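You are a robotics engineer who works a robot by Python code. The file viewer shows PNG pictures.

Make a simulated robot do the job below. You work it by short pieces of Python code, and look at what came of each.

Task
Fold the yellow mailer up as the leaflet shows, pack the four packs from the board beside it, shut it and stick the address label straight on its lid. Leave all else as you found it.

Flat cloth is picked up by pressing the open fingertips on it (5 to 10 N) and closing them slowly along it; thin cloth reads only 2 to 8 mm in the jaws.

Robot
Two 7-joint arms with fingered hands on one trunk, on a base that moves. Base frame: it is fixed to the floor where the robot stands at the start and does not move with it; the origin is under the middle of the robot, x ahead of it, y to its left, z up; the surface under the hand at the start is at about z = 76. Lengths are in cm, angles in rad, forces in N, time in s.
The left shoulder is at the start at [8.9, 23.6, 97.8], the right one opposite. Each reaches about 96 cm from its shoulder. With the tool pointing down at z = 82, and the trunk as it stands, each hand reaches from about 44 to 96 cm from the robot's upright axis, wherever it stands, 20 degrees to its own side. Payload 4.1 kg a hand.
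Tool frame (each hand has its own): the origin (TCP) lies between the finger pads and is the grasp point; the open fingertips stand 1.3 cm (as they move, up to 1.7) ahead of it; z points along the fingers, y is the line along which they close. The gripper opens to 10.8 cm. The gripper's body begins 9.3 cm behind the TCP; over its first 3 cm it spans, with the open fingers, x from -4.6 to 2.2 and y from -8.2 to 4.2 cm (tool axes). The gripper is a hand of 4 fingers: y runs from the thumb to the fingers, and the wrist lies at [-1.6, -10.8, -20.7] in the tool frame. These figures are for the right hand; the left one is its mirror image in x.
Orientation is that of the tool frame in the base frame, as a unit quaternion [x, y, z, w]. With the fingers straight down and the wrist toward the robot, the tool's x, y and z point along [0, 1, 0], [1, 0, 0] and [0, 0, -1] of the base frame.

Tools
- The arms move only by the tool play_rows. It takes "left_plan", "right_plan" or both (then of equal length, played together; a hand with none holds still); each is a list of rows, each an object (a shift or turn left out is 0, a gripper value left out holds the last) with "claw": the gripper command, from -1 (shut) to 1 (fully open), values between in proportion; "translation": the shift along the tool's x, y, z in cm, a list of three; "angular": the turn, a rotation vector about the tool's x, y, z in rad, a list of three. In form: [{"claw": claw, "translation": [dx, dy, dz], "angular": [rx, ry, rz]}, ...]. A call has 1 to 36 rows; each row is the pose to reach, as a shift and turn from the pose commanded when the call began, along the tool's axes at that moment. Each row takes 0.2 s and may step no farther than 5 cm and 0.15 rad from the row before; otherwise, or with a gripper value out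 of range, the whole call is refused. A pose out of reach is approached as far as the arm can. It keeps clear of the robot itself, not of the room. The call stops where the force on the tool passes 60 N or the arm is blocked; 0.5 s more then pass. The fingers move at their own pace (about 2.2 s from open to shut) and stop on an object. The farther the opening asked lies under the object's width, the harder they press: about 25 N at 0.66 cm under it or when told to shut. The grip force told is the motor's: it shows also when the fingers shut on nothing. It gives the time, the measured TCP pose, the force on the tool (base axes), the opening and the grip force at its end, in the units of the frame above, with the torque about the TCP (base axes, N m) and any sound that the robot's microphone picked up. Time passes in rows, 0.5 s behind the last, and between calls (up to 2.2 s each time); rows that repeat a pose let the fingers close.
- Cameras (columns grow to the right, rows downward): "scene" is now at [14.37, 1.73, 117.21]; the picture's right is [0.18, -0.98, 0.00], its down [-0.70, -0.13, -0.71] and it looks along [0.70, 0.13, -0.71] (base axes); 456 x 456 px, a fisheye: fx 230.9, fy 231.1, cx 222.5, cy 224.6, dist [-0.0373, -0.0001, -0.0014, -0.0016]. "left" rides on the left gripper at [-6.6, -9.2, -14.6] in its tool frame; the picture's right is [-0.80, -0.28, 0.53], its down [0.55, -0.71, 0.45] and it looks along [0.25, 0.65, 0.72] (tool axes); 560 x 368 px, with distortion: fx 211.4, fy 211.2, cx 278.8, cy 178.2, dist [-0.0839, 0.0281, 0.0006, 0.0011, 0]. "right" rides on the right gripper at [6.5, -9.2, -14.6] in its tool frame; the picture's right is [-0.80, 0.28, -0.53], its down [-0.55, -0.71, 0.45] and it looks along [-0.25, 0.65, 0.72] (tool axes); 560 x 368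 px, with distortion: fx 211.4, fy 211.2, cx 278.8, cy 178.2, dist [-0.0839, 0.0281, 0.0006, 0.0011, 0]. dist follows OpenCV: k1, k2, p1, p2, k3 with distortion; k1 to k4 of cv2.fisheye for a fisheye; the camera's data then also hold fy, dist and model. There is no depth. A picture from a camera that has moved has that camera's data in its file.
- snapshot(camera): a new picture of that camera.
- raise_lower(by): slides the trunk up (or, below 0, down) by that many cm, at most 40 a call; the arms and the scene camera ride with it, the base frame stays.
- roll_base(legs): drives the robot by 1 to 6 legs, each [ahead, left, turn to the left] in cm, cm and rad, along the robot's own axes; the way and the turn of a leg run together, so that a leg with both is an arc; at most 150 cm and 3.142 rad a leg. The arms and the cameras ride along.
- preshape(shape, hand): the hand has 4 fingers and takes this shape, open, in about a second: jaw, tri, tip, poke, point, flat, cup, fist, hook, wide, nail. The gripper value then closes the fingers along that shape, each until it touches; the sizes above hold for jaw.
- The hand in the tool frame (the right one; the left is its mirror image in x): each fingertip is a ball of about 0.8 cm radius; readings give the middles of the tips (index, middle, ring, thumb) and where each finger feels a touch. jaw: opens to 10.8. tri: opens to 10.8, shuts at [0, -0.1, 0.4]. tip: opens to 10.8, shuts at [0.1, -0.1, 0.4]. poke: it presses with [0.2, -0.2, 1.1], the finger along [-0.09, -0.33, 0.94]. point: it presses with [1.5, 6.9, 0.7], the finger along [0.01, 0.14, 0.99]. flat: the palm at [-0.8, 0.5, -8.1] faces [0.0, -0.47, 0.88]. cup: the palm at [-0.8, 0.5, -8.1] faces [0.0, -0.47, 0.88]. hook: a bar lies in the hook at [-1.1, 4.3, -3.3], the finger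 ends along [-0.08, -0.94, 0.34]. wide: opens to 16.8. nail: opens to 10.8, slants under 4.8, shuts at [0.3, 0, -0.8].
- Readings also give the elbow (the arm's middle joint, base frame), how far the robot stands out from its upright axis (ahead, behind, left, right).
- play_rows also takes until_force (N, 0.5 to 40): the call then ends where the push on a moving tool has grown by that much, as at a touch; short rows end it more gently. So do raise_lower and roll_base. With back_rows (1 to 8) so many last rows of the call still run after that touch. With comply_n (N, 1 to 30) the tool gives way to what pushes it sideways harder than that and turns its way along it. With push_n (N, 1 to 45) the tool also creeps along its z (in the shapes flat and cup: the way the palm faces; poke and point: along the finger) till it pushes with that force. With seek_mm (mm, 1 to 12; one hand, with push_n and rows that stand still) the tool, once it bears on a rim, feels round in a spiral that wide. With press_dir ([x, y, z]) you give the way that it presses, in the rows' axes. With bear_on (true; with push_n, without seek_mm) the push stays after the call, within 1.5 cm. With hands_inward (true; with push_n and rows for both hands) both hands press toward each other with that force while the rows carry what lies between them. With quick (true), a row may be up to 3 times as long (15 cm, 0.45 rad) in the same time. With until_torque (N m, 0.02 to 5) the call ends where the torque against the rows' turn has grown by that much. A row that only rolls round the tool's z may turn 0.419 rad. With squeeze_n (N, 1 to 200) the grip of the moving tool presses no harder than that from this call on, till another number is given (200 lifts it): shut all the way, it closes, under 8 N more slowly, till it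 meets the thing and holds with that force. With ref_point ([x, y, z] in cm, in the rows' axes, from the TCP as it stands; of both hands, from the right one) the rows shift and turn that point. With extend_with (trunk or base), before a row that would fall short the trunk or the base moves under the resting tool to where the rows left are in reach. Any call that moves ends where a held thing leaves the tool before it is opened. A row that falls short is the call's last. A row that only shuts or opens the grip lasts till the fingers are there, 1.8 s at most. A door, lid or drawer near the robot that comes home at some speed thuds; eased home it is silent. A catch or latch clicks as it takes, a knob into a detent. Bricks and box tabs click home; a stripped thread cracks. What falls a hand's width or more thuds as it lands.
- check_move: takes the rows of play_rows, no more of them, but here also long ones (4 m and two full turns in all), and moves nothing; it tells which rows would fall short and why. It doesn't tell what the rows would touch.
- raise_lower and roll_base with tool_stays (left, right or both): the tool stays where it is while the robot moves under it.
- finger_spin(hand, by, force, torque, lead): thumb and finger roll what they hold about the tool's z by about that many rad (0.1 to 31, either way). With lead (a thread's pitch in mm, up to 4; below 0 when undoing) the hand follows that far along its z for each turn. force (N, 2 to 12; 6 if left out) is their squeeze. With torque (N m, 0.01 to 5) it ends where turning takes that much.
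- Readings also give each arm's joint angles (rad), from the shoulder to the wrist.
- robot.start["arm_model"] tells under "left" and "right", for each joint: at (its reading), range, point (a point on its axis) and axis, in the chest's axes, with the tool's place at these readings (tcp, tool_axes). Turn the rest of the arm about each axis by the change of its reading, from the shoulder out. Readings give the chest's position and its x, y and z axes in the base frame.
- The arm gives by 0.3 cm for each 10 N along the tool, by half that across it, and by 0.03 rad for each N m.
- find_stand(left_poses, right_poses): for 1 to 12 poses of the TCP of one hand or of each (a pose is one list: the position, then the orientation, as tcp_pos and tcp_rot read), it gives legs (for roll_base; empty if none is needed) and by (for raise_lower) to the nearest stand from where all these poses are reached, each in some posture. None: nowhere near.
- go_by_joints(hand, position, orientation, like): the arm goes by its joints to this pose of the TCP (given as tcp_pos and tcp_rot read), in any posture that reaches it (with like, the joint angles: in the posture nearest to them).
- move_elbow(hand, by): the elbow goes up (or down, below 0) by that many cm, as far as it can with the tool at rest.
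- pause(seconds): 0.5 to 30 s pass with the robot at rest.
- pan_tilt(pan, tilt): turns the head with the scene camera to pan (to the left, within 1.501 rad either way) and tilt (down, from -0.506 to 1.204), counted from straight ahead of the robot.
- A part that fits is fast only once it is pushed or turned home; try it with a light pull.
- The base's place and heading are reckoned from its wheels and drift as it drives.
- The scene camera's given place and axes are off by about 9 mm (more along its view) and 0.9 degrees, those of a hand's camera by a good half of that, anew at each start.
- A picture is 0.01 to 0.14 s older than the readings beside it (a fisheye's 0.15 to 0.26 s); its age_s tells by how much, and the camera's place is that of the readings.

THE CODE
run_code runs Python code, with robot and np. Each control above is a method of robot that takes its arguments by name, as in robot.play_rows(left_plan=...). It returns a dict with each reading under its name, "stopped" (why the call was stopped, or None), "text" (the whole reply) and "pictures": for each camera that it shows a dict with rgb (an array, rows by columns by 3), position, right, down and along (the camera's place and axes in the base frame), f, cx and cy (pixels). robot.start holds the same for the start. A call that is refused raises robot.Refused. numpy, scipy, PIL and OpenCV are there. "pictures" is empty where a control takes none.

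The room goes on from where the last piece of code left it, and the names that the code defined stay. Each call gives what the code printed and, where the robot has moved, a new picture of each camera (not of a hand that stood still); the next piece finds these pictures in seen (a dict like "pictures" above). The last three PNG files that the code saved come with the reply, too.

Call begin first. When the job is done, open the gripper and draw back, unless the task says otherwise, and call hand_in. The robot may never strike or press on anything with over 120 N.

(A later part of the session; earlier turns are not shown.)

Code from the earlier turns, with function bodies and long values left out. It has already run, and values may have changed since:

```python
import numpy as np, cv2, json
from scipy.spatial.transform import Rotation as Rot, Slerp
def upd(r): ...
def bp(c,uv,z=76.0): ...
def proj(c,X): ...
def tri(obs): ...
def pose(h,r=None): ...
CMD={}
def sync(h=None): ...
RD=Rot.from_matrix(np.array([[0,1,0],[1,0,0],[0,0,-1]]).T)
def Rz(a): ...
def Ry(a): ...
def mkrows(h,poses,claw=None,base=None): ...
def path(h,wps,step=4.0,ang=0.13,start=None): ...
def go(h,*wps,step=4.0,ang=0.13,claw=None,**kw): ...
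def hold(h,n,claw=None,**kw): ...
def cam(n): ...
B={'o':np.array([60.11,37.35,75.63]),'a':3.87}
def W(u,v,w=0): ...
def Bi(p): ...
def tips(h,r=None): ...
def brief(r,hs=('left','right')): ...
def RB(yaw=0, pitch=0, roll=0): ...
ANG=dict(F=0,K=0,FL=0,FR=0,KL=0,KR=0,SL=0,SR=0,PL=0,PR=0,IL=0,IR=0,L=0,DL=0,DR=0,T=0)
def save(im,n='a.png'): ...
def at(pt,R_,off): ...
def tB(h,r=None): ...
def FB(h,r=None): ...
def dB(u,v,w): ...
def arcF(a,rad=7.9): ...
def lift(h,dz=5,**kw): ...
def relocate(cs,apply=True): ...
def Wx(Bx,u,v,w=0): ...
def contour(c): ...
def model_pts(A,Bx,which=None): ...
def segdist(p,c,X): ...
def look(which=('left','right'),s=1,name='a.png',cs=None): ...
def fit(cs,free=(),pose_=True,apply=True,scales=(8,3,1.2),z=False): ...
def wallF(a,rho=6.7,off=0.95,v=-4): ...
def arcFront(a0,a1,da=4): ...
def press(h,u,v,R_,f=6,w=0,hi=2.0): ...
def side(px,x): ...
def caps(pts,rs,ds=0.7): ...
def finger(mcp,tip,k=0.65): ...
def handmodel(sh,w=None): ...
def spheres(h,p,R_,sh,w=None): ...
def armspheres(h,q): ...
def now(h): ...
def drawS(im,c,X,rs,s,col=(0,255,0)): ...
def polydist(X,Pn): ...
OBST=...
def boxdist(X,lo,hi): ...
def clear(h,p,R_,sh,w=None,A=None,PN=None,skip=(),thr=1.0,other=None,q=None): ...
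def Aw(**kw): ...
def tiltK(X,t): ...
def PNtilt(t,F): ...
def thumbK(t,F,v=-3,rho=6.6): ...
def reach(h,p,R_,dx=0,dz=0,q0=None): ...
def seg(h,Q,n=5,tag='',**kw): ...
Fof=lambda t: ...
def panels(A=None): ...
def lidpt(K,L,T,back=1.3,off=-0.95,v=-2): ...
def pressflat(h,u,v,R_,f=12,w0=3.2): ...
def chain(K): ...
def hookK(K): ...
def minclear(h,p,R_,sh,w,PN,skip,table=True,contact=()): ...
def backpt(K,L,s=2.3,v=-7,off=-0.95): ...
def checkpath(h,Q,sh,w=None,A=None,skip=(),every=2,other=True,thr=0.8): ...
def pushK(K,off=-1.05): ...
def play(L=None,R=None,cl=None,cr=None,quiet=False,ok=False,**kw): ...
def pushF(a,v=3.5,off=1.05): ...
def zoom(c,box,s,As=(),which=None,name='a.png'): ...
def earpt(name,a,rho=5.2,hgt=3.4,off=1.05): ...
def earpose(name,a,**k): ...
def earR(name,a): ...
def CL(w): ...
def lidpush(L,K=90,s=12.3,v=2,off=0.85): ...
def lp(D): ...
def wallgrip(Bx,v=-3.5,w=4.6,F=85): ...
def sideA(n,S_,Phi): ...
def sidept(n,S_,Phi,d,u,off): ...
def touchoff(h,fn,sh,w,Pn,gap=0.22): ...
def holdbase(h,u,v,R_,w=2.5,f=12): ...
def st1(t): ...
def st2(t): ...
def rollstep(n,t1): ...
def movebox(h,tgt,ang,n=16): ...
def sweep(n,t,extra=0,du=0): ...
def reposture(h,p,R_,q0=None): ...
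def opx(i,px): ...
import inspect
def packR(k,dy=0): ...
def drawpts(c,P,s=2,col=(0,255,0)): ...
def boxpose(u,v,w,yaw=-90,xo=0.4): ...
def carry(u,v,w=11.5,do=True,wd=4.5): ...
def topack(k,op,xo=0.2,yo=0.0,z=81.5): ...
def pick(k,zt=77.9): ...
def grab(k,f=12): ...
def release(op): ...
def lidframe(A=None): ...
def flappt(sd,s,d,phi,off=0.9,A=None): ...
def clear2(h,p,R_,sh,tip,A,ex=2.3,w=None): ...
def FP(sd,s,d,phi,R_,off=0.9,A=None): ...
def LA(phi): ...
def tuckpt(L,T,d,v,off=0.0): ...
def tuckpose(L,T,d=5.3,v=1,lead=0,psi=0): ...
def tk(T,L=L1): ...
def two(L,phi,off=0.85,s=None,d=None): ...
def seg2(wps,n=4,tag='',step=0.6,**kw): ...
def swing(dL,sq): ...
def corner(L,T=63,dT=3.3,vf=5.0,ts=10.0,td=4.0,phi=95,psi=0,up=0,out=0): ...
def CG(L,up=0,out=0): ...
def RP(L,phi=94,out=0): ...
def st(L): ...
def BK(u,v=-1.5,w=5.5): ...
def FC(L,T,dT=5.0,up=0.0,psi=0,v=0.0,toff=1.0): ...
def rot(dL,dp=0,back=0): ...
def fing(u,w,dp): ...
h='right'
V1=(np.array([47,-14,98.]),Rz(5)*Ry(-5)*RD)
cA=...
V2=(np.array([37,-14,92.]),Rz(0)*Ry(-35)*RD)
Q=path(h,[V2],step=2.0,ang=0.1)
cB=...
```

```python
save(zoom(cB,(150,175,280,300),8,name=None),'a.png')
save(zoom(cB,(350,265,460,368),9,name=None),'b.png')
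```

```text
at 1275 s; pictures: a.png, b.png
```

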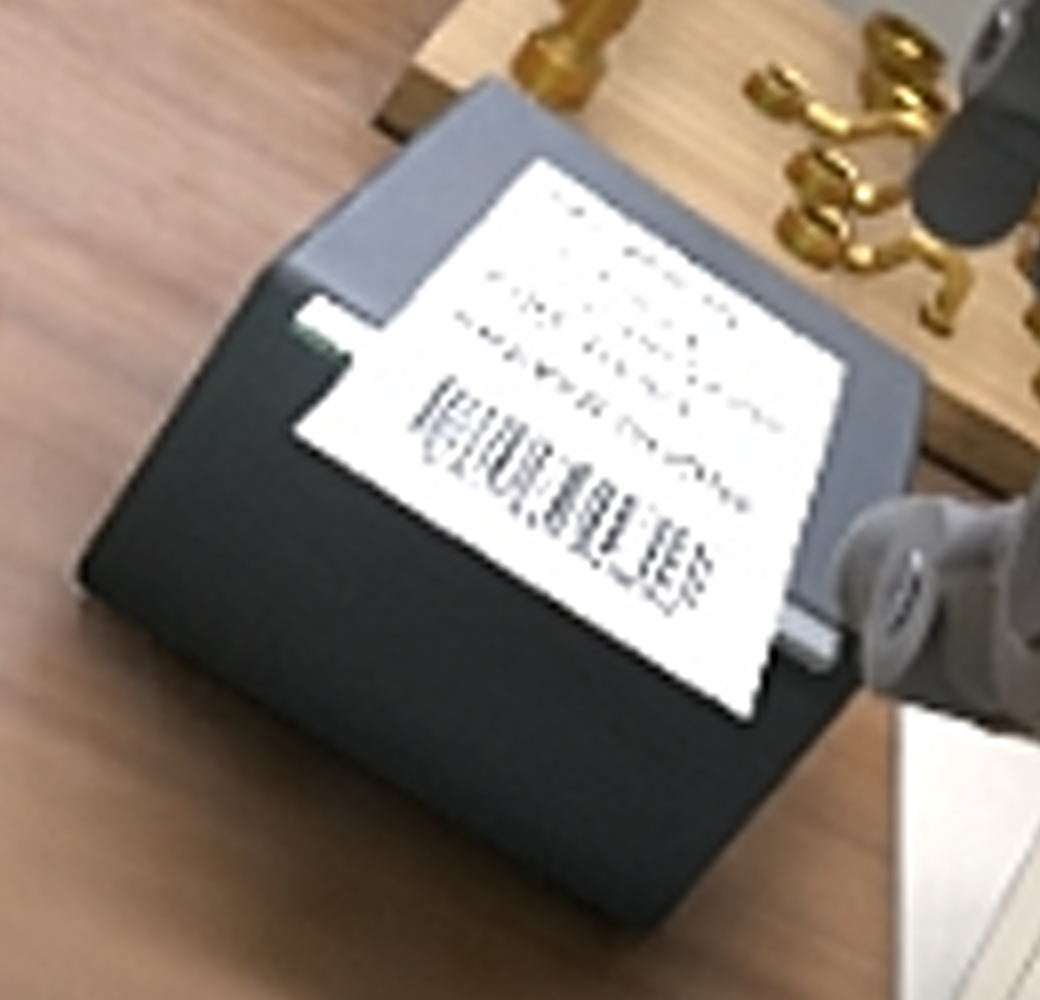

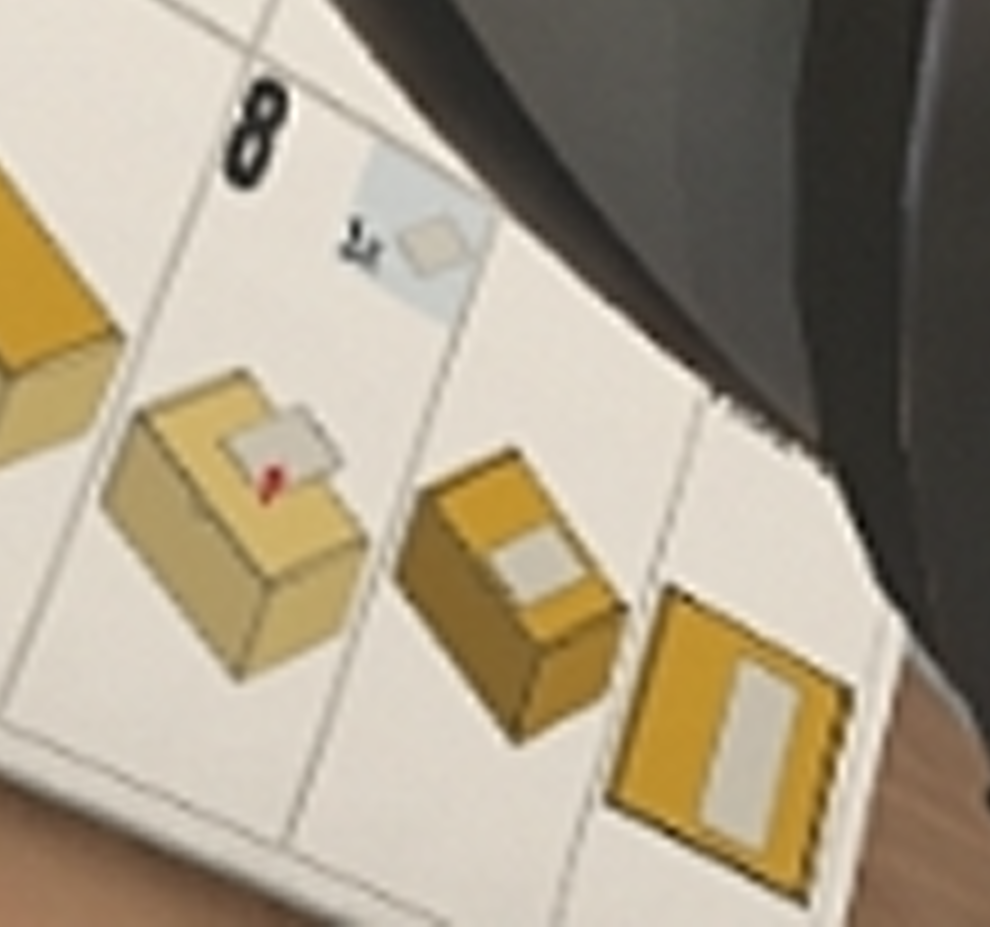

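```python
def px(x,y,x0,y0,s): return ((x+.5)/s-.5+x0,(y+.5)/s-.5+y0)
A_={'fl':(86,740),'fr':(502,1068),'br':(882,474),'bl':(575,211),'barL':(150,556),'barR':(655,957),'ptl':(572,70),'pfl':(165,468),'pbl':(97,588)}
B_={'fl':(292,431),'fr':(750,720),'br':(846,366),'bl':(540,158),'barL':(292,316),'barR':(826,660),'ptl':(492,75),'pfl':(275,262),'pbl':(78,578)}
LB={}
for k in A_:
    X,e=tri([(cA,px(*A_[k],140,185,8)),(cB,px(*B_[k],150,175,8))]);LB[k]=X;print(k,X.round(2),np.round(e,2))
def nrm(a): return np.linalg.norm(a)
print('w',nrm(LB['fl']-LB['fr']),nrm(LB['bl']-LB['br']),'l',nrm(LB['fl']-LB['bl']),nrm(LB['fr']-LB['br']))
for z in (83.0,83.5,84.0):
    P={k:bp(cA,px(*A_[k],140,185,8),z)[0] for k in ('fl','fr','br','bl','barL','barR')}
    Pb={k:bp(cB,px(*B_[k],150,175,8),z)[0] for k in ('fl','fr','br','bl','barL','barR')}
    for PP in (P,Pb):
        d=(PP['bl']-PP['fl']+PP['br']-PP['fr'])/2;e=(PP['fl']-PP['fr']+PP['bl']-PP['br'])/2
        print(z,np.mean([PP[k] for k in ('fl','fr','br','bl')],0).round(2),nrm(d).round(2),nrm(e).round(2),np.degrees(np.arctan2(d[1],d[0])).round(1),np.degrees(np.arctan2(e[1],e[0])).round(1)-90)
```

```text
fl [40.85 -8.29 83.75] [0.05 0.05]
fr [ 39.98 -15.88  83.8 ] [0.03 0.03]
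br [ 51.36 -17.14  83.77] [0.02 0.02]
bl [52.23 -9.54 83.79] [0.03 0.03]
barL [43.34 -7.38 83.68] [0.04 0.04]
barR [ 42.29 -17.22  83.67] [0.08 0.08]
ptl [54.84 -7.85 83.6 ] [0.01 0.01]
pfl [44.55 -6.7  83.56] [0.05 0.05]
pbl [44.34 -6.7  76.52] [0. 0.]
w 7.6425412817497484 7.644157080035053 l 11.443883943087245 11.452987435202058
83.0 [ 46.39 -12.84  83.  ] 11.76 7.86 -6.1 -6.5
83.0 [ 47.41 -12.94  83.  ] 12.03 8.01 -6.5 -6.5
83.5 [ 46.21 -12.77  83.5 ] 11.56 7.73 -6.1 -6.5
83.5 [ 46.57 -12.78  83.5 ] 11.66 7.77 -6.5 -6.5
84.0 [ 46.02 -12.7   84.  ] 11.36 7.6 -6.1 -6.5
84.0 [ 45.73 -12.62  84.  ] 11.29 7.52 -6.5 -6.5
at 1275 s; pictures: none, as the robot has not moved
```

```python
LYAW=-6.3;ldir=np.array([np.cos(np.radians(LYAW)),np.sin(np.radians(LYAW)),0])
LF=(LB['fl']+LB['fr'])/2;LF[2]=83.76
OBST['printer']=((43.6,-19.5,75),(55,-6.5,83.6))
def LP(a,pitch=88,dz=0): 
    R_=Rz(LYAW)*Ry(-pitch)*RD
    return (LF+ldir*a+[0,0,dz],R_)
for dz in (0,-10,-20):
    for dx in (0,-5):
        print(dz,dx,reach(h,*LP(0.75),dx=dx,dz=dz),reach(h,*LP(-6),dx=dx,dz=dz))
q,e,el=reach(h,*LP(0.75))
print(clear(h,*LP(0.75),'jaw',2.5,thr=3,q=q))
Q=path(h,[LP(-5,60,3),LP(-4,88,0)],step=2,ang=0.1)
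print(robot.check_move(right_plan=mkrows(h,Q,None))['text'][:300]);checkpath(h,Q,'jaw',3)
```

```text
0 0 (array([ 0.2,  0.8, -0.9,  1.6, -1.8, -1.4,  2.4]), np.float64(0.0), array([  0., -35.,  87.])) (array([ 0. ,  0.8, -0.9,  1.7, -1.9, -1.4,  2.3]), np.float64(0.0), array([ -4., -36.,  87.]))
0 -5 (array([ 0.3,  0.7, -0.9,  1.5, -1.8, -1.3,  2.4]), np.float64(0.0), array([ -1., -33.,  87.])) (array([ 0.1,  0.7, -0.9,  1.6, -1.8, -1.4,  2.3]), np.float64(0.0), array([ -6., -35.,  87.]))
-10 0 (array([ 0.1,  0.8, -0.8,  1.9, -1.7, -1.2,  2.2]), np.float64(0.0), array([ -1., -37.,  79.])) (array([ 0. ,  0.9, -0.8,  2. , -1.8, -1.3,  2.1]), np.float64(0.0), array([ -5., -38.,  79.]))
-10 -5 (array([ 0.2,  0.8, -0.8,  1.7, -1.7, -1.2,  2.2]), np.float64(0.0), array([ -2., -36.,  79.])) (array([ 0.1,  0.8, -0.8,  1.9, -1.7, -1.2,  2.1]), np.float64(0.0), array([ -6., -37.,  79.]))
-20 0 (array([ 0.1,  0.8, -0.6,  2.1, -1.5, -1. ,  1.9]), np.float64(0.0), array([ -1., -36.,  68.])) (array([-0. ,  0.8, -0.6,  2.2, -1.6, -1. ,  1.9]), np.float64(0.0), array([ -6., -37.,  68.]))
-20 -5 (array([ 0.2,  0.8, -0.6,  2. , -1.5, -1. ,  2. ]), np.float64(0.0), array([ -2., -36.,  68.])) (array([ 0.1,  0.8, -0.6,  2.1, -1.6, -1. ,  1.9]), np.float64(0.0), array([ -7., -36.,  68.]))
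{'printer': '1.5 ttip', 'table': '2.7 thumb'}
every row is in reach
right fingertips at the last pose, as now bent (base frame): [[37.1, -10.5, 86.2], [36.9, -12.4, 86.2], [36.4, -14.1, 86.2], [36.7, -11.5, 81.5]]
checked 10 rows; q [ 0.   0.7 -0.9  1.7 -1.9 -1.3  2.3] elbow [ -4. -35.  86.]
at 1275 s; pictures: scene
```

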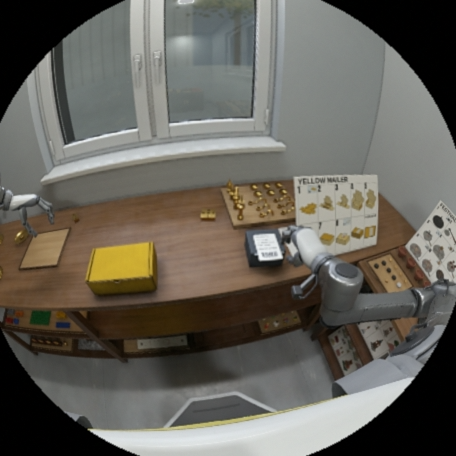

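```python
play(R=Q);hold(h,4,claw=CL(2.6))
cC=cam('right')
im=drawpts(cC,[LB[k] for k in ('fl','fr','br','bl','barL','barR','pfl')],s=4)
save(im[400:1300,600:1500],'a.png')
print(tips(h).round(2))
```

```text
t=1278.6 
  r p=[ 36.4  -11.4   83.83] F=[ 0.4  0.7 -0.3] w=3.12 g=0.1 el=[ -2. -36.  87.] q=[ 0.1  0.8 -1.   1.7 -1.8 -1.4  2.3]
t=1280.0 
  r p=[ 36.39 -11.4   83.84] F=[ 0.04  0.11 -0.18] w=2.47 g=0.2 el=[ -2. -36.  87.] q=[ 0.1  0.8 -1.   1.7 -1.8 -1.4  2.3]
[[ 37.04 -10.68  85.76]
 [ 36.78 -12.41  85.88]
 [ 36.3  -14.08  85.96]
 [ 36.66 -11.62  81.7 ]]
at 1280 s; pictures: scene, right, a.png
```

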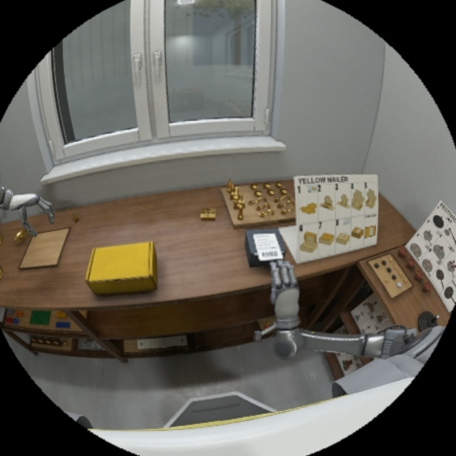

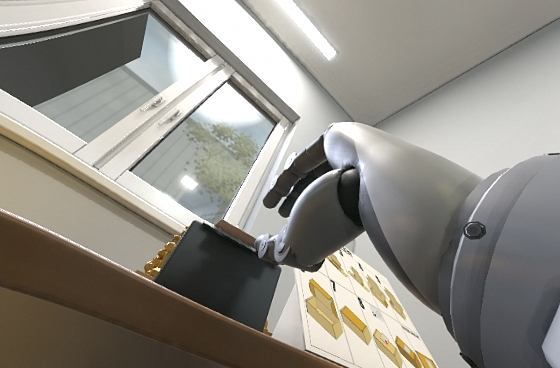

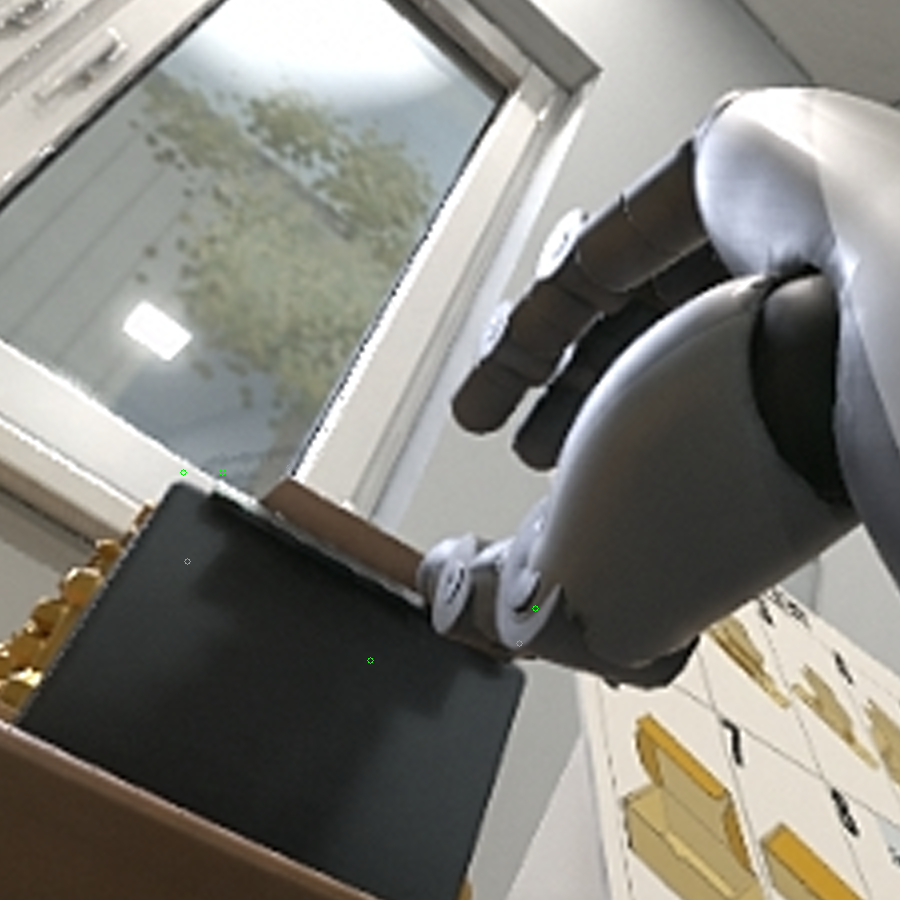

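```python
uvC=px(288+600,477+400,0,0,4)
print(proj(cC,LB['fl'][None]),uvC)
X,e=tri([(cA,px(*A_['fl'],140,185,8)),(cB,px(*B_['fl'],150,175,8)),(cC,uvC)]);print(X.round(2),np.round(e,2))
LF[2]=83.62
sync(h)
r=go(h,LP(-1.5),LP(0.7),step=0.4,until_force=2.5)
hold(h,3,quiet=True)
print(tips(h).round(2),(tips(h)-LF)@ldir)
cC=cam('right');save(zoom(cC,(170,130,350,310),5,name=None),'a.png')
```

```text
[[221.93 216.26]] (221.625, 218.875)
[40.93 -8.33 83.59] [0.05 0.12 0.1 ]
t=1283.0 
  r p=[ 41.37 -12.16  83.44] F=[ 0.1 -0.3 -0.4] w=2.47 g=0.1 el=[  1. -35.  87.] q=[ 0.2  0.8 -1.   1.6 -1.8 -1.4  2.4]
[[ 41.99 -11.45  85.36]
 [ 41.73 -13.19  85.47]
 [ 41.25 -14.85  85.54]
 [ 41.58 -12.36  81.3 ]] [1.5  1.43 1.14 1.19]
at 1284 s; pictures: scene, right, a.png
```

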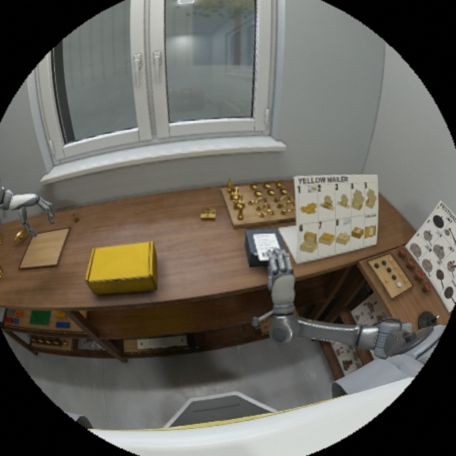

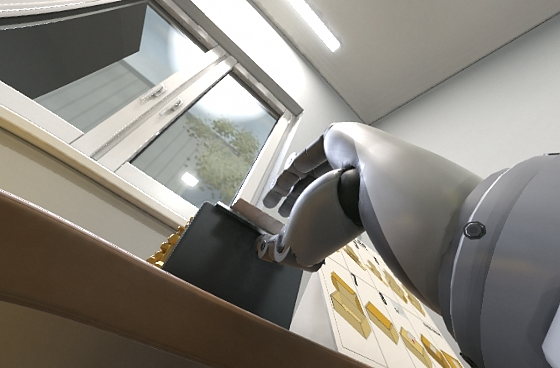

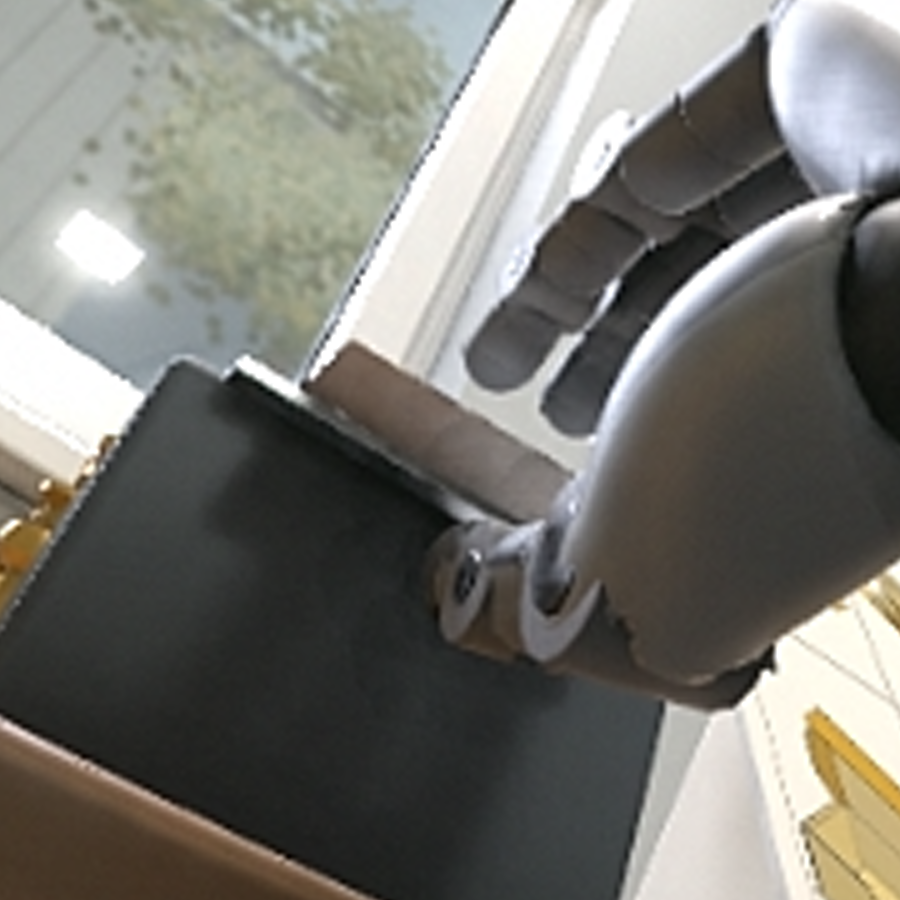

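```python
def settle(h,p,R_,n=2):
    for i in range(n):
        pm,Rm=pose(h);pc,Rc=CMD[h]
        d=np.array(p)-pm;dR=R_*Rm.inv()
        if np.linalg.norm(d)<0.08 and dR.magnitude()<0.006: break
        Q=[(pc+d*k/3,Rot.from_rotvec(dR.as_rotvec()*k/3)*Rc) for k in (1,2,3)]
        play(**{'L' if h=='left' else 'R':Q+[Q[-1]]*2},quiet=True,ok=True)
    print('settled',pose(h)[0],np.round(np.array(p)-pose(h)[0],2),round(np.degrees((R_*pose(h)[1].inv()).magnitude()),2))
settle(h,*LP(0.68,88,0.05))
hold(h,4,claw=CL(0.9))
print(tips(h).round(2),(tips(h)-LF)@ldir)
cC=cam('right');save(zoom(cC,(200,150,330,280),7,name=None),'a.png')
```

```text
settled [ 41.13 -11.95  83.77] [-0.04 -0.21 -0.1 ] 0.37
t=1288.0 
  r p=[ 41.12 -11.95  83.78] F=[ 0.04 -0.04 -0.02] w=0.50 g=1.3 el=[  0. -35.  87.] q=[ 0.2  0.8 -1.   1.6 -1.8 -1.4  2.3]
    touch(B) I[ -5.7 -47.3   7.6] T[ -5.9 -47.9   7.5]
[[ 41.63 -11.23  84.34]
 [ 41.41 -12.97  84.56]
 [ 40.82 -14.77  84.52]
 [ 41.32 -11.84  82.8 ]] [1.12 1.08 0.69 0.87]
at 1288 s; pictures: scene, right, a.png
```

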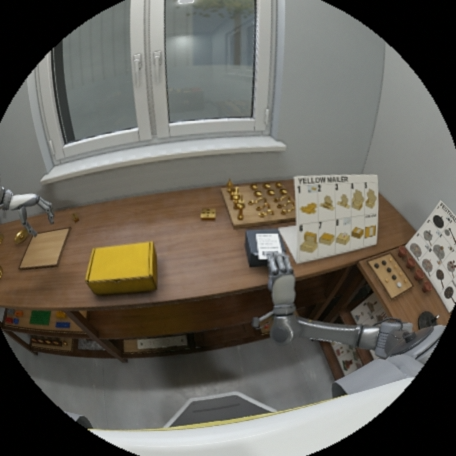

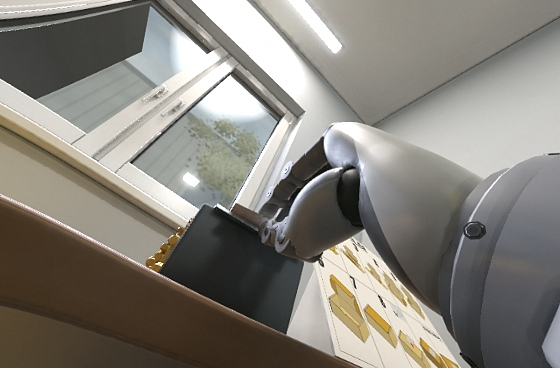

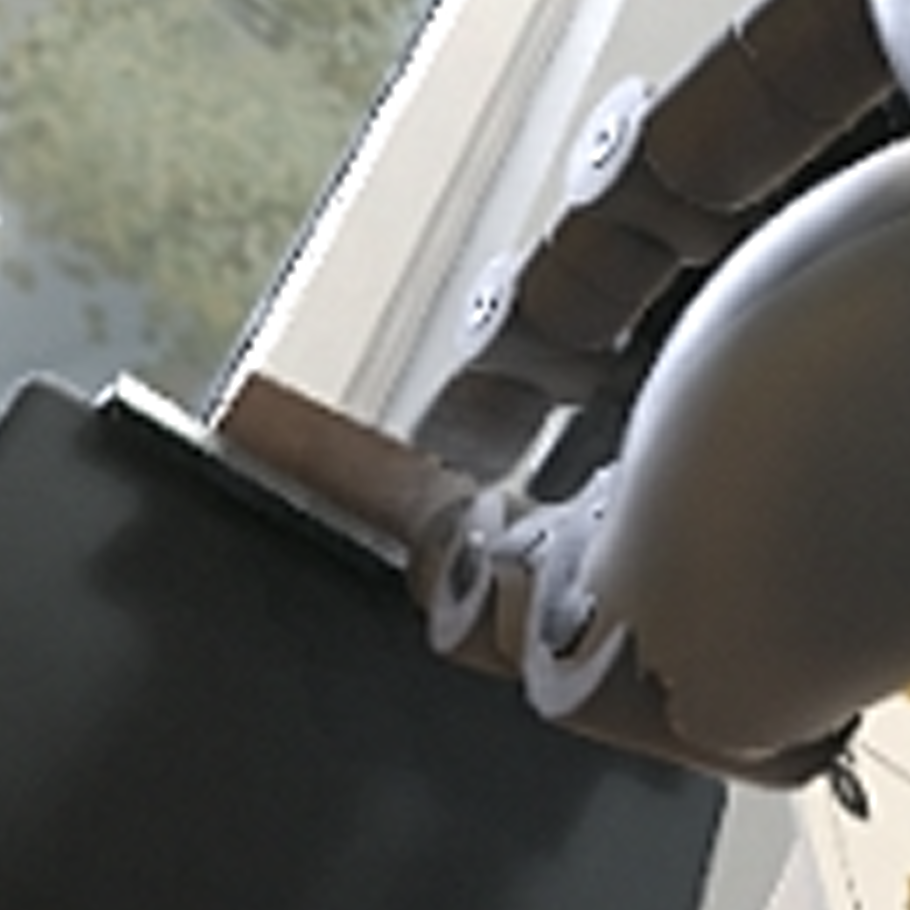

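```python
r=hold(h,5,claw=-1,squeeze_n=12)
print(r.get('right_touch'),r['right_fingertips'])
cC=cam('right');cS=cam('scene')
p,R_=CMD[h]
r=go(h,(p-ldir*0.8+[0,0,0.15],R_),step=0.2,until_force=5)
r=hold(h,3,ok=True)
cD=cam('right');cS2=cam('scene')
save(np.hstack([zoom(cC,(200,150,330,280),5,name=None),zoom(cD,(200,150,330,280),5,name=None)]),'a.png')
save(np.hstack([zoom(cS,(235,215,305,285),9,name=None),zoom(cS2,(235,215,305,285),9,name=None)]),'b.png')
```

```text
t=1289.7 
  r p=[ 41.12 -11.96  83.78] F=[-0.16 -0.11  0.23] w=0.08 g=11.9 el=[  0. -35.  87.] q=[ 0.2  0.8 -1.   1.6 -1.8 -1.4  2.3]
    touch(B) I[ -5.7 -47.3   7.6] M[ -5.8 -49.    7.5] R[ -6.3 -50.8   7.5] T[ -6.  -48.    7.4]
[[0.84, -0.05, 0.43], [-0.92, -0.1, 0.47], [-2.78, -0.14, 0.12], [0.04, -0.22, 0.18]] [[0.78, 0.43, 0.4], [-0.91, 0.51, 0.42], [-2.8, 0.52, 0.02], [0.11, -0.86, 0.18]]
t=1291.2 
  r p=[ 40.06 -12.12  83.88] F=[-0.5 -0.2  0.6] w=0.00 g=12.6 el=[  0. -35.  87.] q=[ 0.2  0.8 -1.   1.6 -1.8 -1.4  2.3]
    touch(B) I[ -6.7 -47.4   7.6] M[ -6.9 -49.1   7.6] R[ -7.5 -51.    7.7] T[ -7.  -48.2   7.6]
t=1292.3 
  r p=[ 40.08 -12.12  83.88] F=[-0.05  0.06  0.32] w=0.00 g=12.2 el=[  0. -35.  87.] q=[ 0.2  0.8 -1.   1.6 -1.8 -1.4  2.3]
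    touch(B) I[ -6.7 -47.5   7.6] M[ -6.9 -49.2   7.6] R[ -7.4 -51.    7.6] T[ -7.  -48.2   7.5]
at 1292 s; pictures: scene, right, a.png, b.png
```

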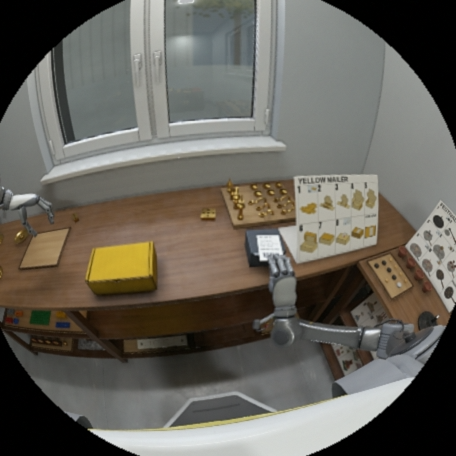

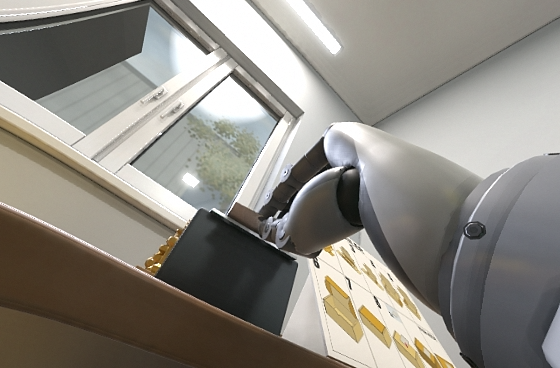

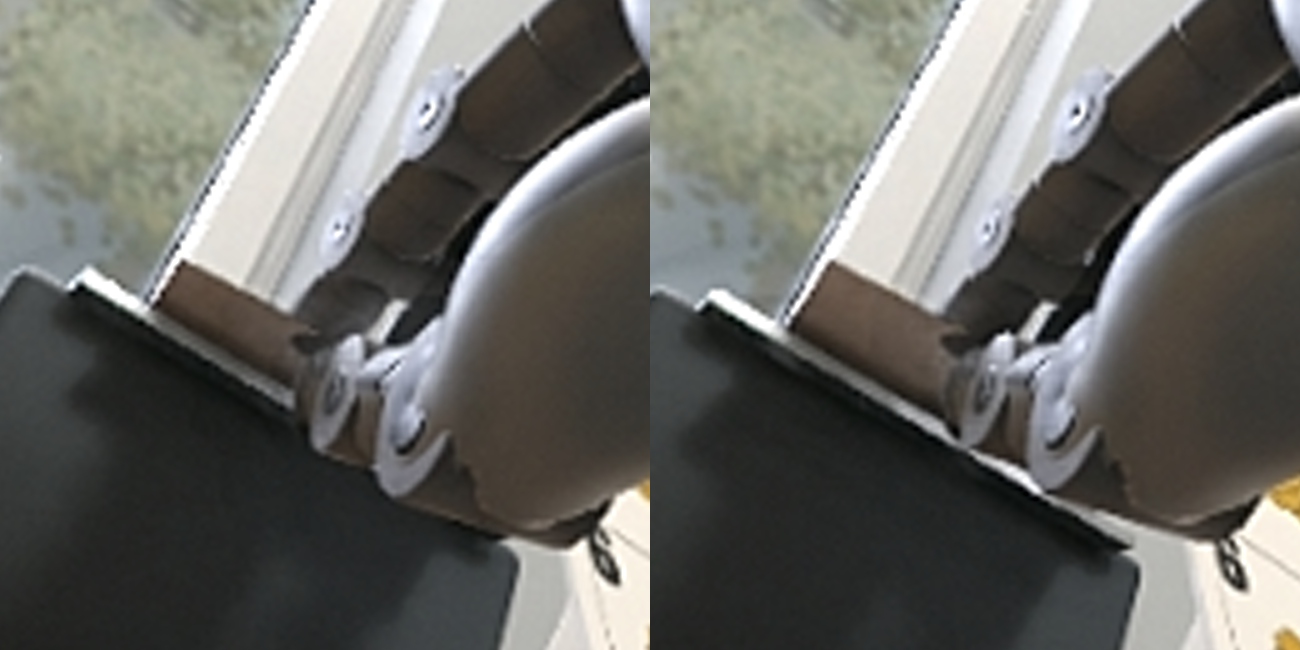

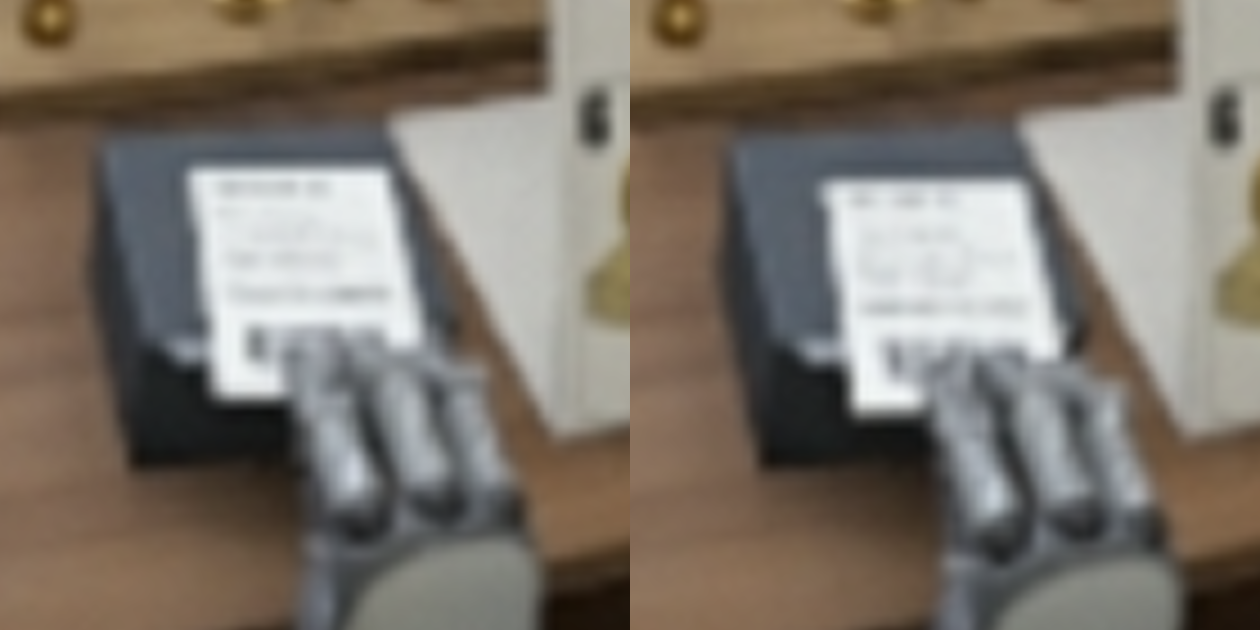

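```python
p,R_=CMD[h]
r=go(h,(p-ldir*1.0+[0,0,1.0],R_),(p-ldir*1.5+[0,0,6],R_),step=0.5,ok=True)
r=hold(h,4,ok=True)
cD=cam('right');cS2=cam('scene')
save(zoom(cD,(150,140,340,330),5,name=None),'a.png')
save(zoom(cS2,(225,195,315,285),9,name=None),'b.png')
print(r.get('right_touch'),r['right_fingertips'])
```

```text
t=1295.6 
  r p=[ 38.63 -11.96  90.1 ] F=[0.3 0.4 0.6] w=0.00 g=11.9 el=[ -1. -38.  89.] q=[ 0.2  0.9 -0.9  1.8 -1.7 -1.3  2.2]
    touch(B) I[ -8.3 -47.3  13.8] M[ -8.4 -48.9  13.8] R[ -8.9 -50.9  13.8] T[ -8.3 -48.1  13.7]
t=1296.9 
  r p=[ 38.6  -11.98  90.14] F=[ 0.26 -0.02  0.05] w=0.02 g=11.9 el=[ -1. -38.  89.] q=[ 0.2  0.9 -0.9  1.8 -1.7 -1.3  2.2]
    touch(B) I[ -8.4 -47.4  13.8] M[ -8.5 -49.1  13.9] R[ -9.  -50.8  13.9] T[ -8.4 -48.   13.8]
[[0.72, -0.19, 0.26], [-0.95, -0.11, 0.27], [-2.65, -0.06, -0.03], [0.12, -0.21, 0.31]] [[0.78, 0.43, 0.4], [-0.91, 0.51, 0.42], [-2.69, 0.57, 0.08], [0.09, -0.88, 0.23]]
at 1297 s; pictures: scene, right, a.png, b.png
```

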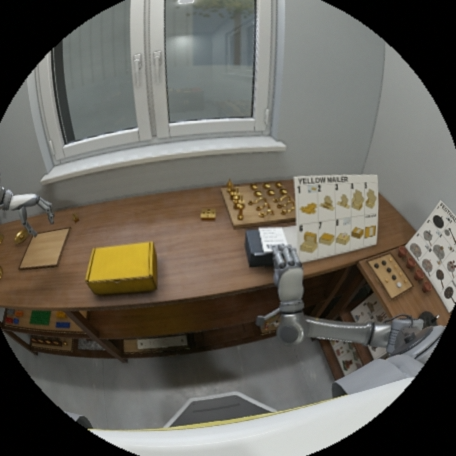

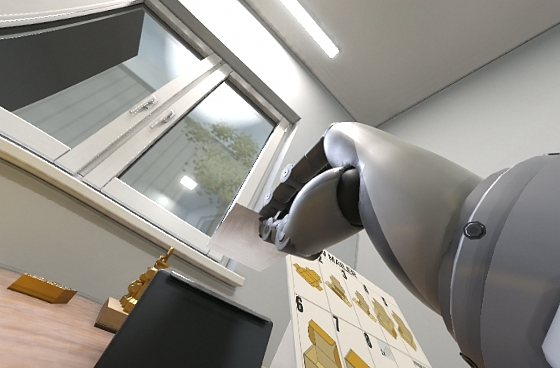

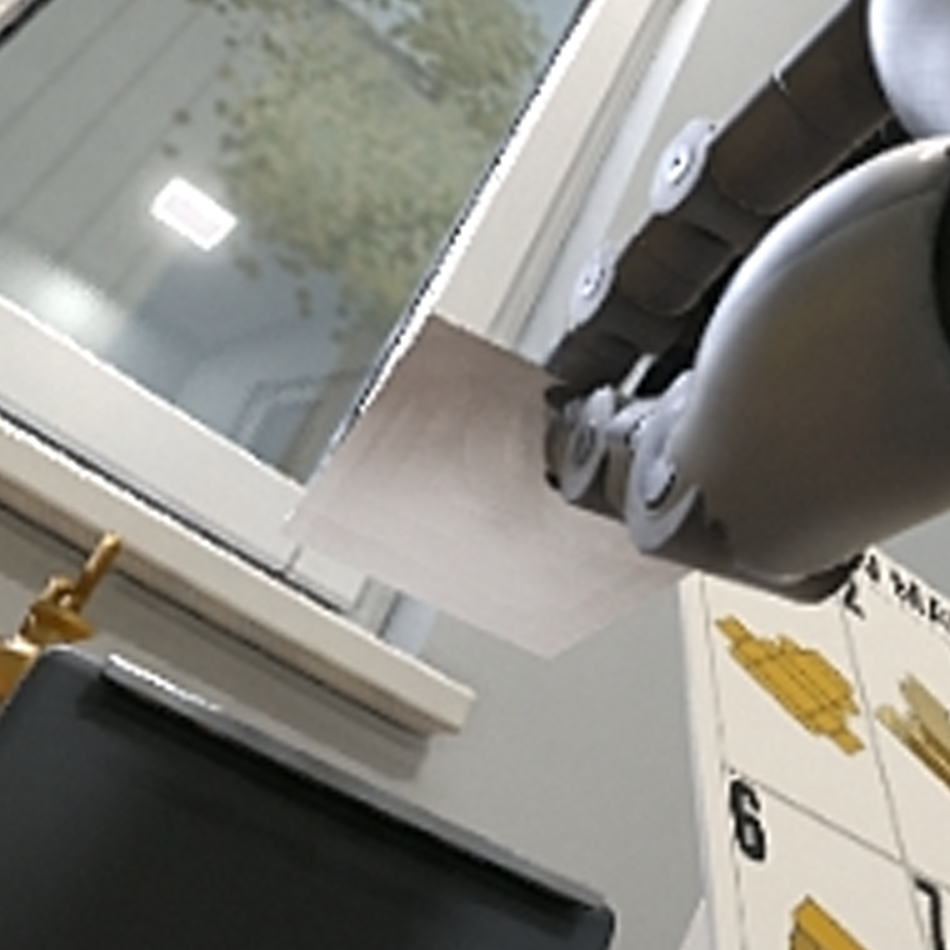

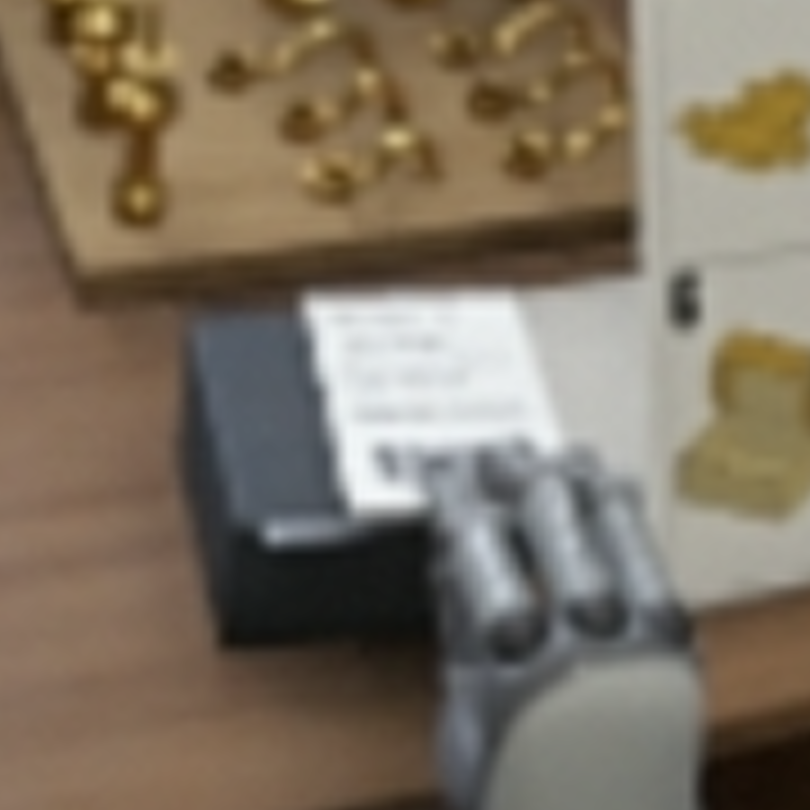

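```python
p,R_=pose(h)
obsR={'fl':px(432,313,150,140,5),'bl':px(286,523,150,140,5),'br':px(548,659,150,140,5)}
obsS={'fl':px(350,513,225,195,9),'bl':px(305,293,225,195,9),'br':px(516,290,225,195,9)}
for k in obsR:
    X,e=tri([(cD,obsR[k]),(cS2,obsS[k])]);print(k,X.round(2),R_.inv().apply(X-p).round(2),np.round(e,2))
r=go(h,(CMD[h][0]+[0,0,2],),step=1,quiet=True)
r=upd(robot.roll_base(legs=[[0,30,0]],tool_stays='left'));sync();brief(r)
print(r['robot x, y, heading'])
r=upd(robot.pan_tilt(pan=-0.1,tilt=0.72))
```

```text
fl [38.94 -8.13 89.56] [ 3.87 -0.56 -0.07] [0.09 0.09]
bl [ 50.18 -10.43  88.55] [ 2.84 -1.16 11.39] [0.14 0.14]
br [ 48.79 -18.05  88.55] [-4.89 -1.23 10.86] [0.05 0.05]
t=1304.9 
  l p=[51.48 59.05 99.93] F=[0.1 0.1 0. ] w=5.89 g=0.0 el=[ 20.  94. 118.] q=[ 1.2  1.1 -1.   1.9  1.7 -0.9  0.1]
  r p=[38.55 17.06 92.01] F=[-0.4  0.3  0. ] w=0.00 g=12.3 el=[-1. -9. 90.] q=[ 0.2  0.9 -0.9  1.9 -1.7 -1.3  2.2]
    touch(B) I[ -8.8 -18.3  15.6] M[ -9.  -20.1  15.6] R[ -9.4 -21.9  15.8] T[ -8.9 -19.   15.6]
[-15.42, 42.57, 0.002]
at 1306 s; pictures: scene, right, left
```

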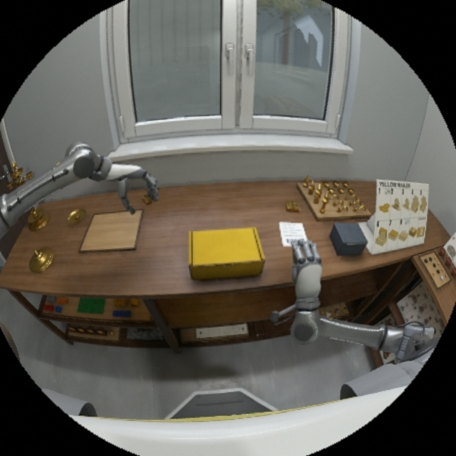

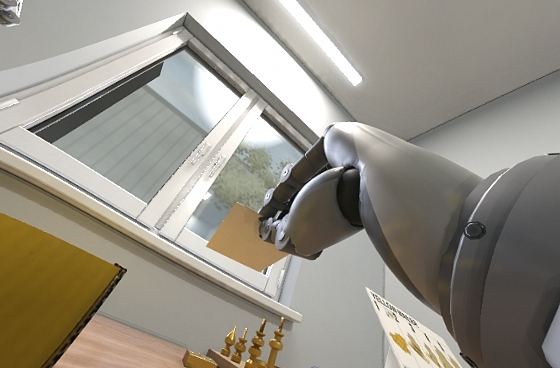

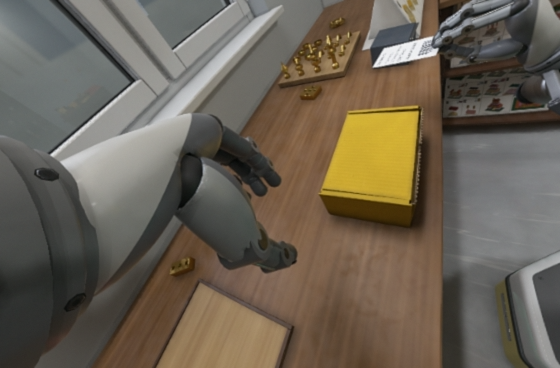

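```python
cs=[cam('left'),cam('scene')]
ANG['F']=86
fit(cs[:1],free=(),scales=(6,2.5,1.2))
save(zoom(cs[0],(290,20,500,250),4,As=[ANG],which=['L','F','SL','SR','K'],name=None),'a.png')
# label frame in tool: origin front-edge centre, columns: along, left, up
LT={'fl':np.array([3.87,-0.45,-0.3]),'bl':np.array([2.9,-1.1,11.1]),'br':np.array([-4.7,-1.15,10.5])}
def labframe():
    a=LT['bl']-LT['fl'];a/=nrm(a);l=LT['bl']-LT['br'];l-=a*(l@a);l/=nrm(l)
    return (LT['bl']+LT['br'])/2,Rot.from_matrix(np.c_[a,l,np.cross(a,l)])
def lidw(u): return 7.85-(7.2-u)*0.033
def PL(slope,up=0,u=5.8,v=-1.9,yaw=0):
    o,Rl=labframe();Rw=Rz(B['a']+yaw)*Ry(slope)
    R_=Rw*Rl.inv();return (W(u,v,lidw(u)+up)-R_.apply(o),R_)
for sl in (14,17,20,23):
    p,R_=PL(sl);q,e,el=reach('right',p,R_)
    print(sl,Bi(p).round(1),clear('right',p,R_,'jaw',0.0,thr=1.5,q=q),q,e,el)
```

```text
fit [48.38 36.29 76.15] -0.55 {} inl 0.84
14 [-4.6 -1.9 10.9] {'F': '-0.2 thumb', 'L': '0.7 thumb', 'T': '0.7 thumb'} [ 0.3  0.5 -1.1  1.7 -1.6 -1.1  2.1] 0.0 [ 7.  2. 84.]
17 [-4.5 -1.9 11.5] {'F': '0.5 thumb', 'L': '1.3 thumb', 'T': '1.3 thumb'} [ 0.3  0.5 -1.   1.7 -1.6 -1.1  2. ] 0.0 [ 6.  2. 84.]
20 [-4.3 -1.9 12. ] {'F': '1.2 thumb'} [ 0.3  0.5 -1.   1.8 -1.5 -1.   1.9] 0.0 [ 5.  2. 84.]
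23 [-4.  -1.9 12.5] {} [ 0.3  0.5 -0.9  1.8 -1.5 -1.   1.8] 0.0 [ 4.  3. 83.]
at 1306 s; pictures: a.png
```

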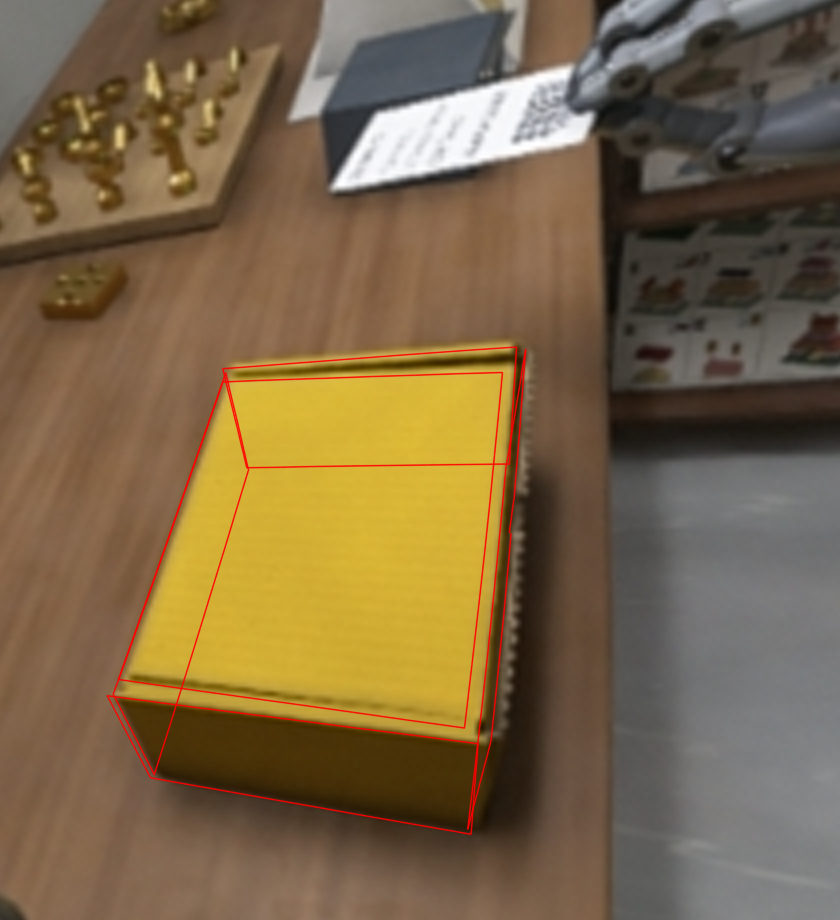

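```python
h='right'
Q=path(h,[PL(17,5),PL(17,2.5)],step=1.5,ang=0.06)
if checkpath(h,Q,'jaw',0,thr=0.8)==0:
    play(R=Q,ok=True);settle(h,*PL(17,2.5))
    c1=cam('left')
    VL=(W(3,10,20),RB(-45,0,-5))
    Q=path('left',[VL],step=2,ang=0.1)
    if checkpath('left',Q,'jaw',5.9)==0:
        play(L=Q,cl=CL(2));hold('left',5,quiet=True)
        c2=cam('left');c3=cam('scene');c4=cam('right')
        save(zoom(c1,(300,80,460,240),6,name=None),'a.png')
        save(zoom(c2,(240,80,500,330),4,name=None),'b.png')
```

```text
checked 15 rows; q [ 0.3  0.6 -1.   1.8 -1.5 -1.1  1.9] elbow [ 7.  1. 85.]
t=1310.2 
  r p=[43.72 34.44 89.98] F=[-1.   0.1  0.2] w=0.09 g=11.3 el=[ 7.  1. 85.] q=[ 0.3  0.6 -1.   1.8 -1.5 -1.1  1.9]
    touch(B) I[-4.4 -1.1 13.6] M[-4.3 -2.9 13.6] R[-4.3 -4.5 13.6] T[-4.4 -1.7 13.6]
settled [44.04 34.3  90.11] [-0.14  0.11  0.01] 0.19
checked 7 rows; q [ 1.3  0.9 -1.2  1.9  1.3 -0.9  0.6] elbow [ 27.  85. 116.]
t=1315.2 
  l p=[51.57 46.09 96.27] F=[ 1.   0.8 -0.6] w=2.14 g=0.0 el=[ 27.  85. 116.] q=[ 1.3  0.9 -1.2  1.9  1.2 -0.9  0.6]
at 1317 s; pictures: scene, right, left, a.png, b.png
```

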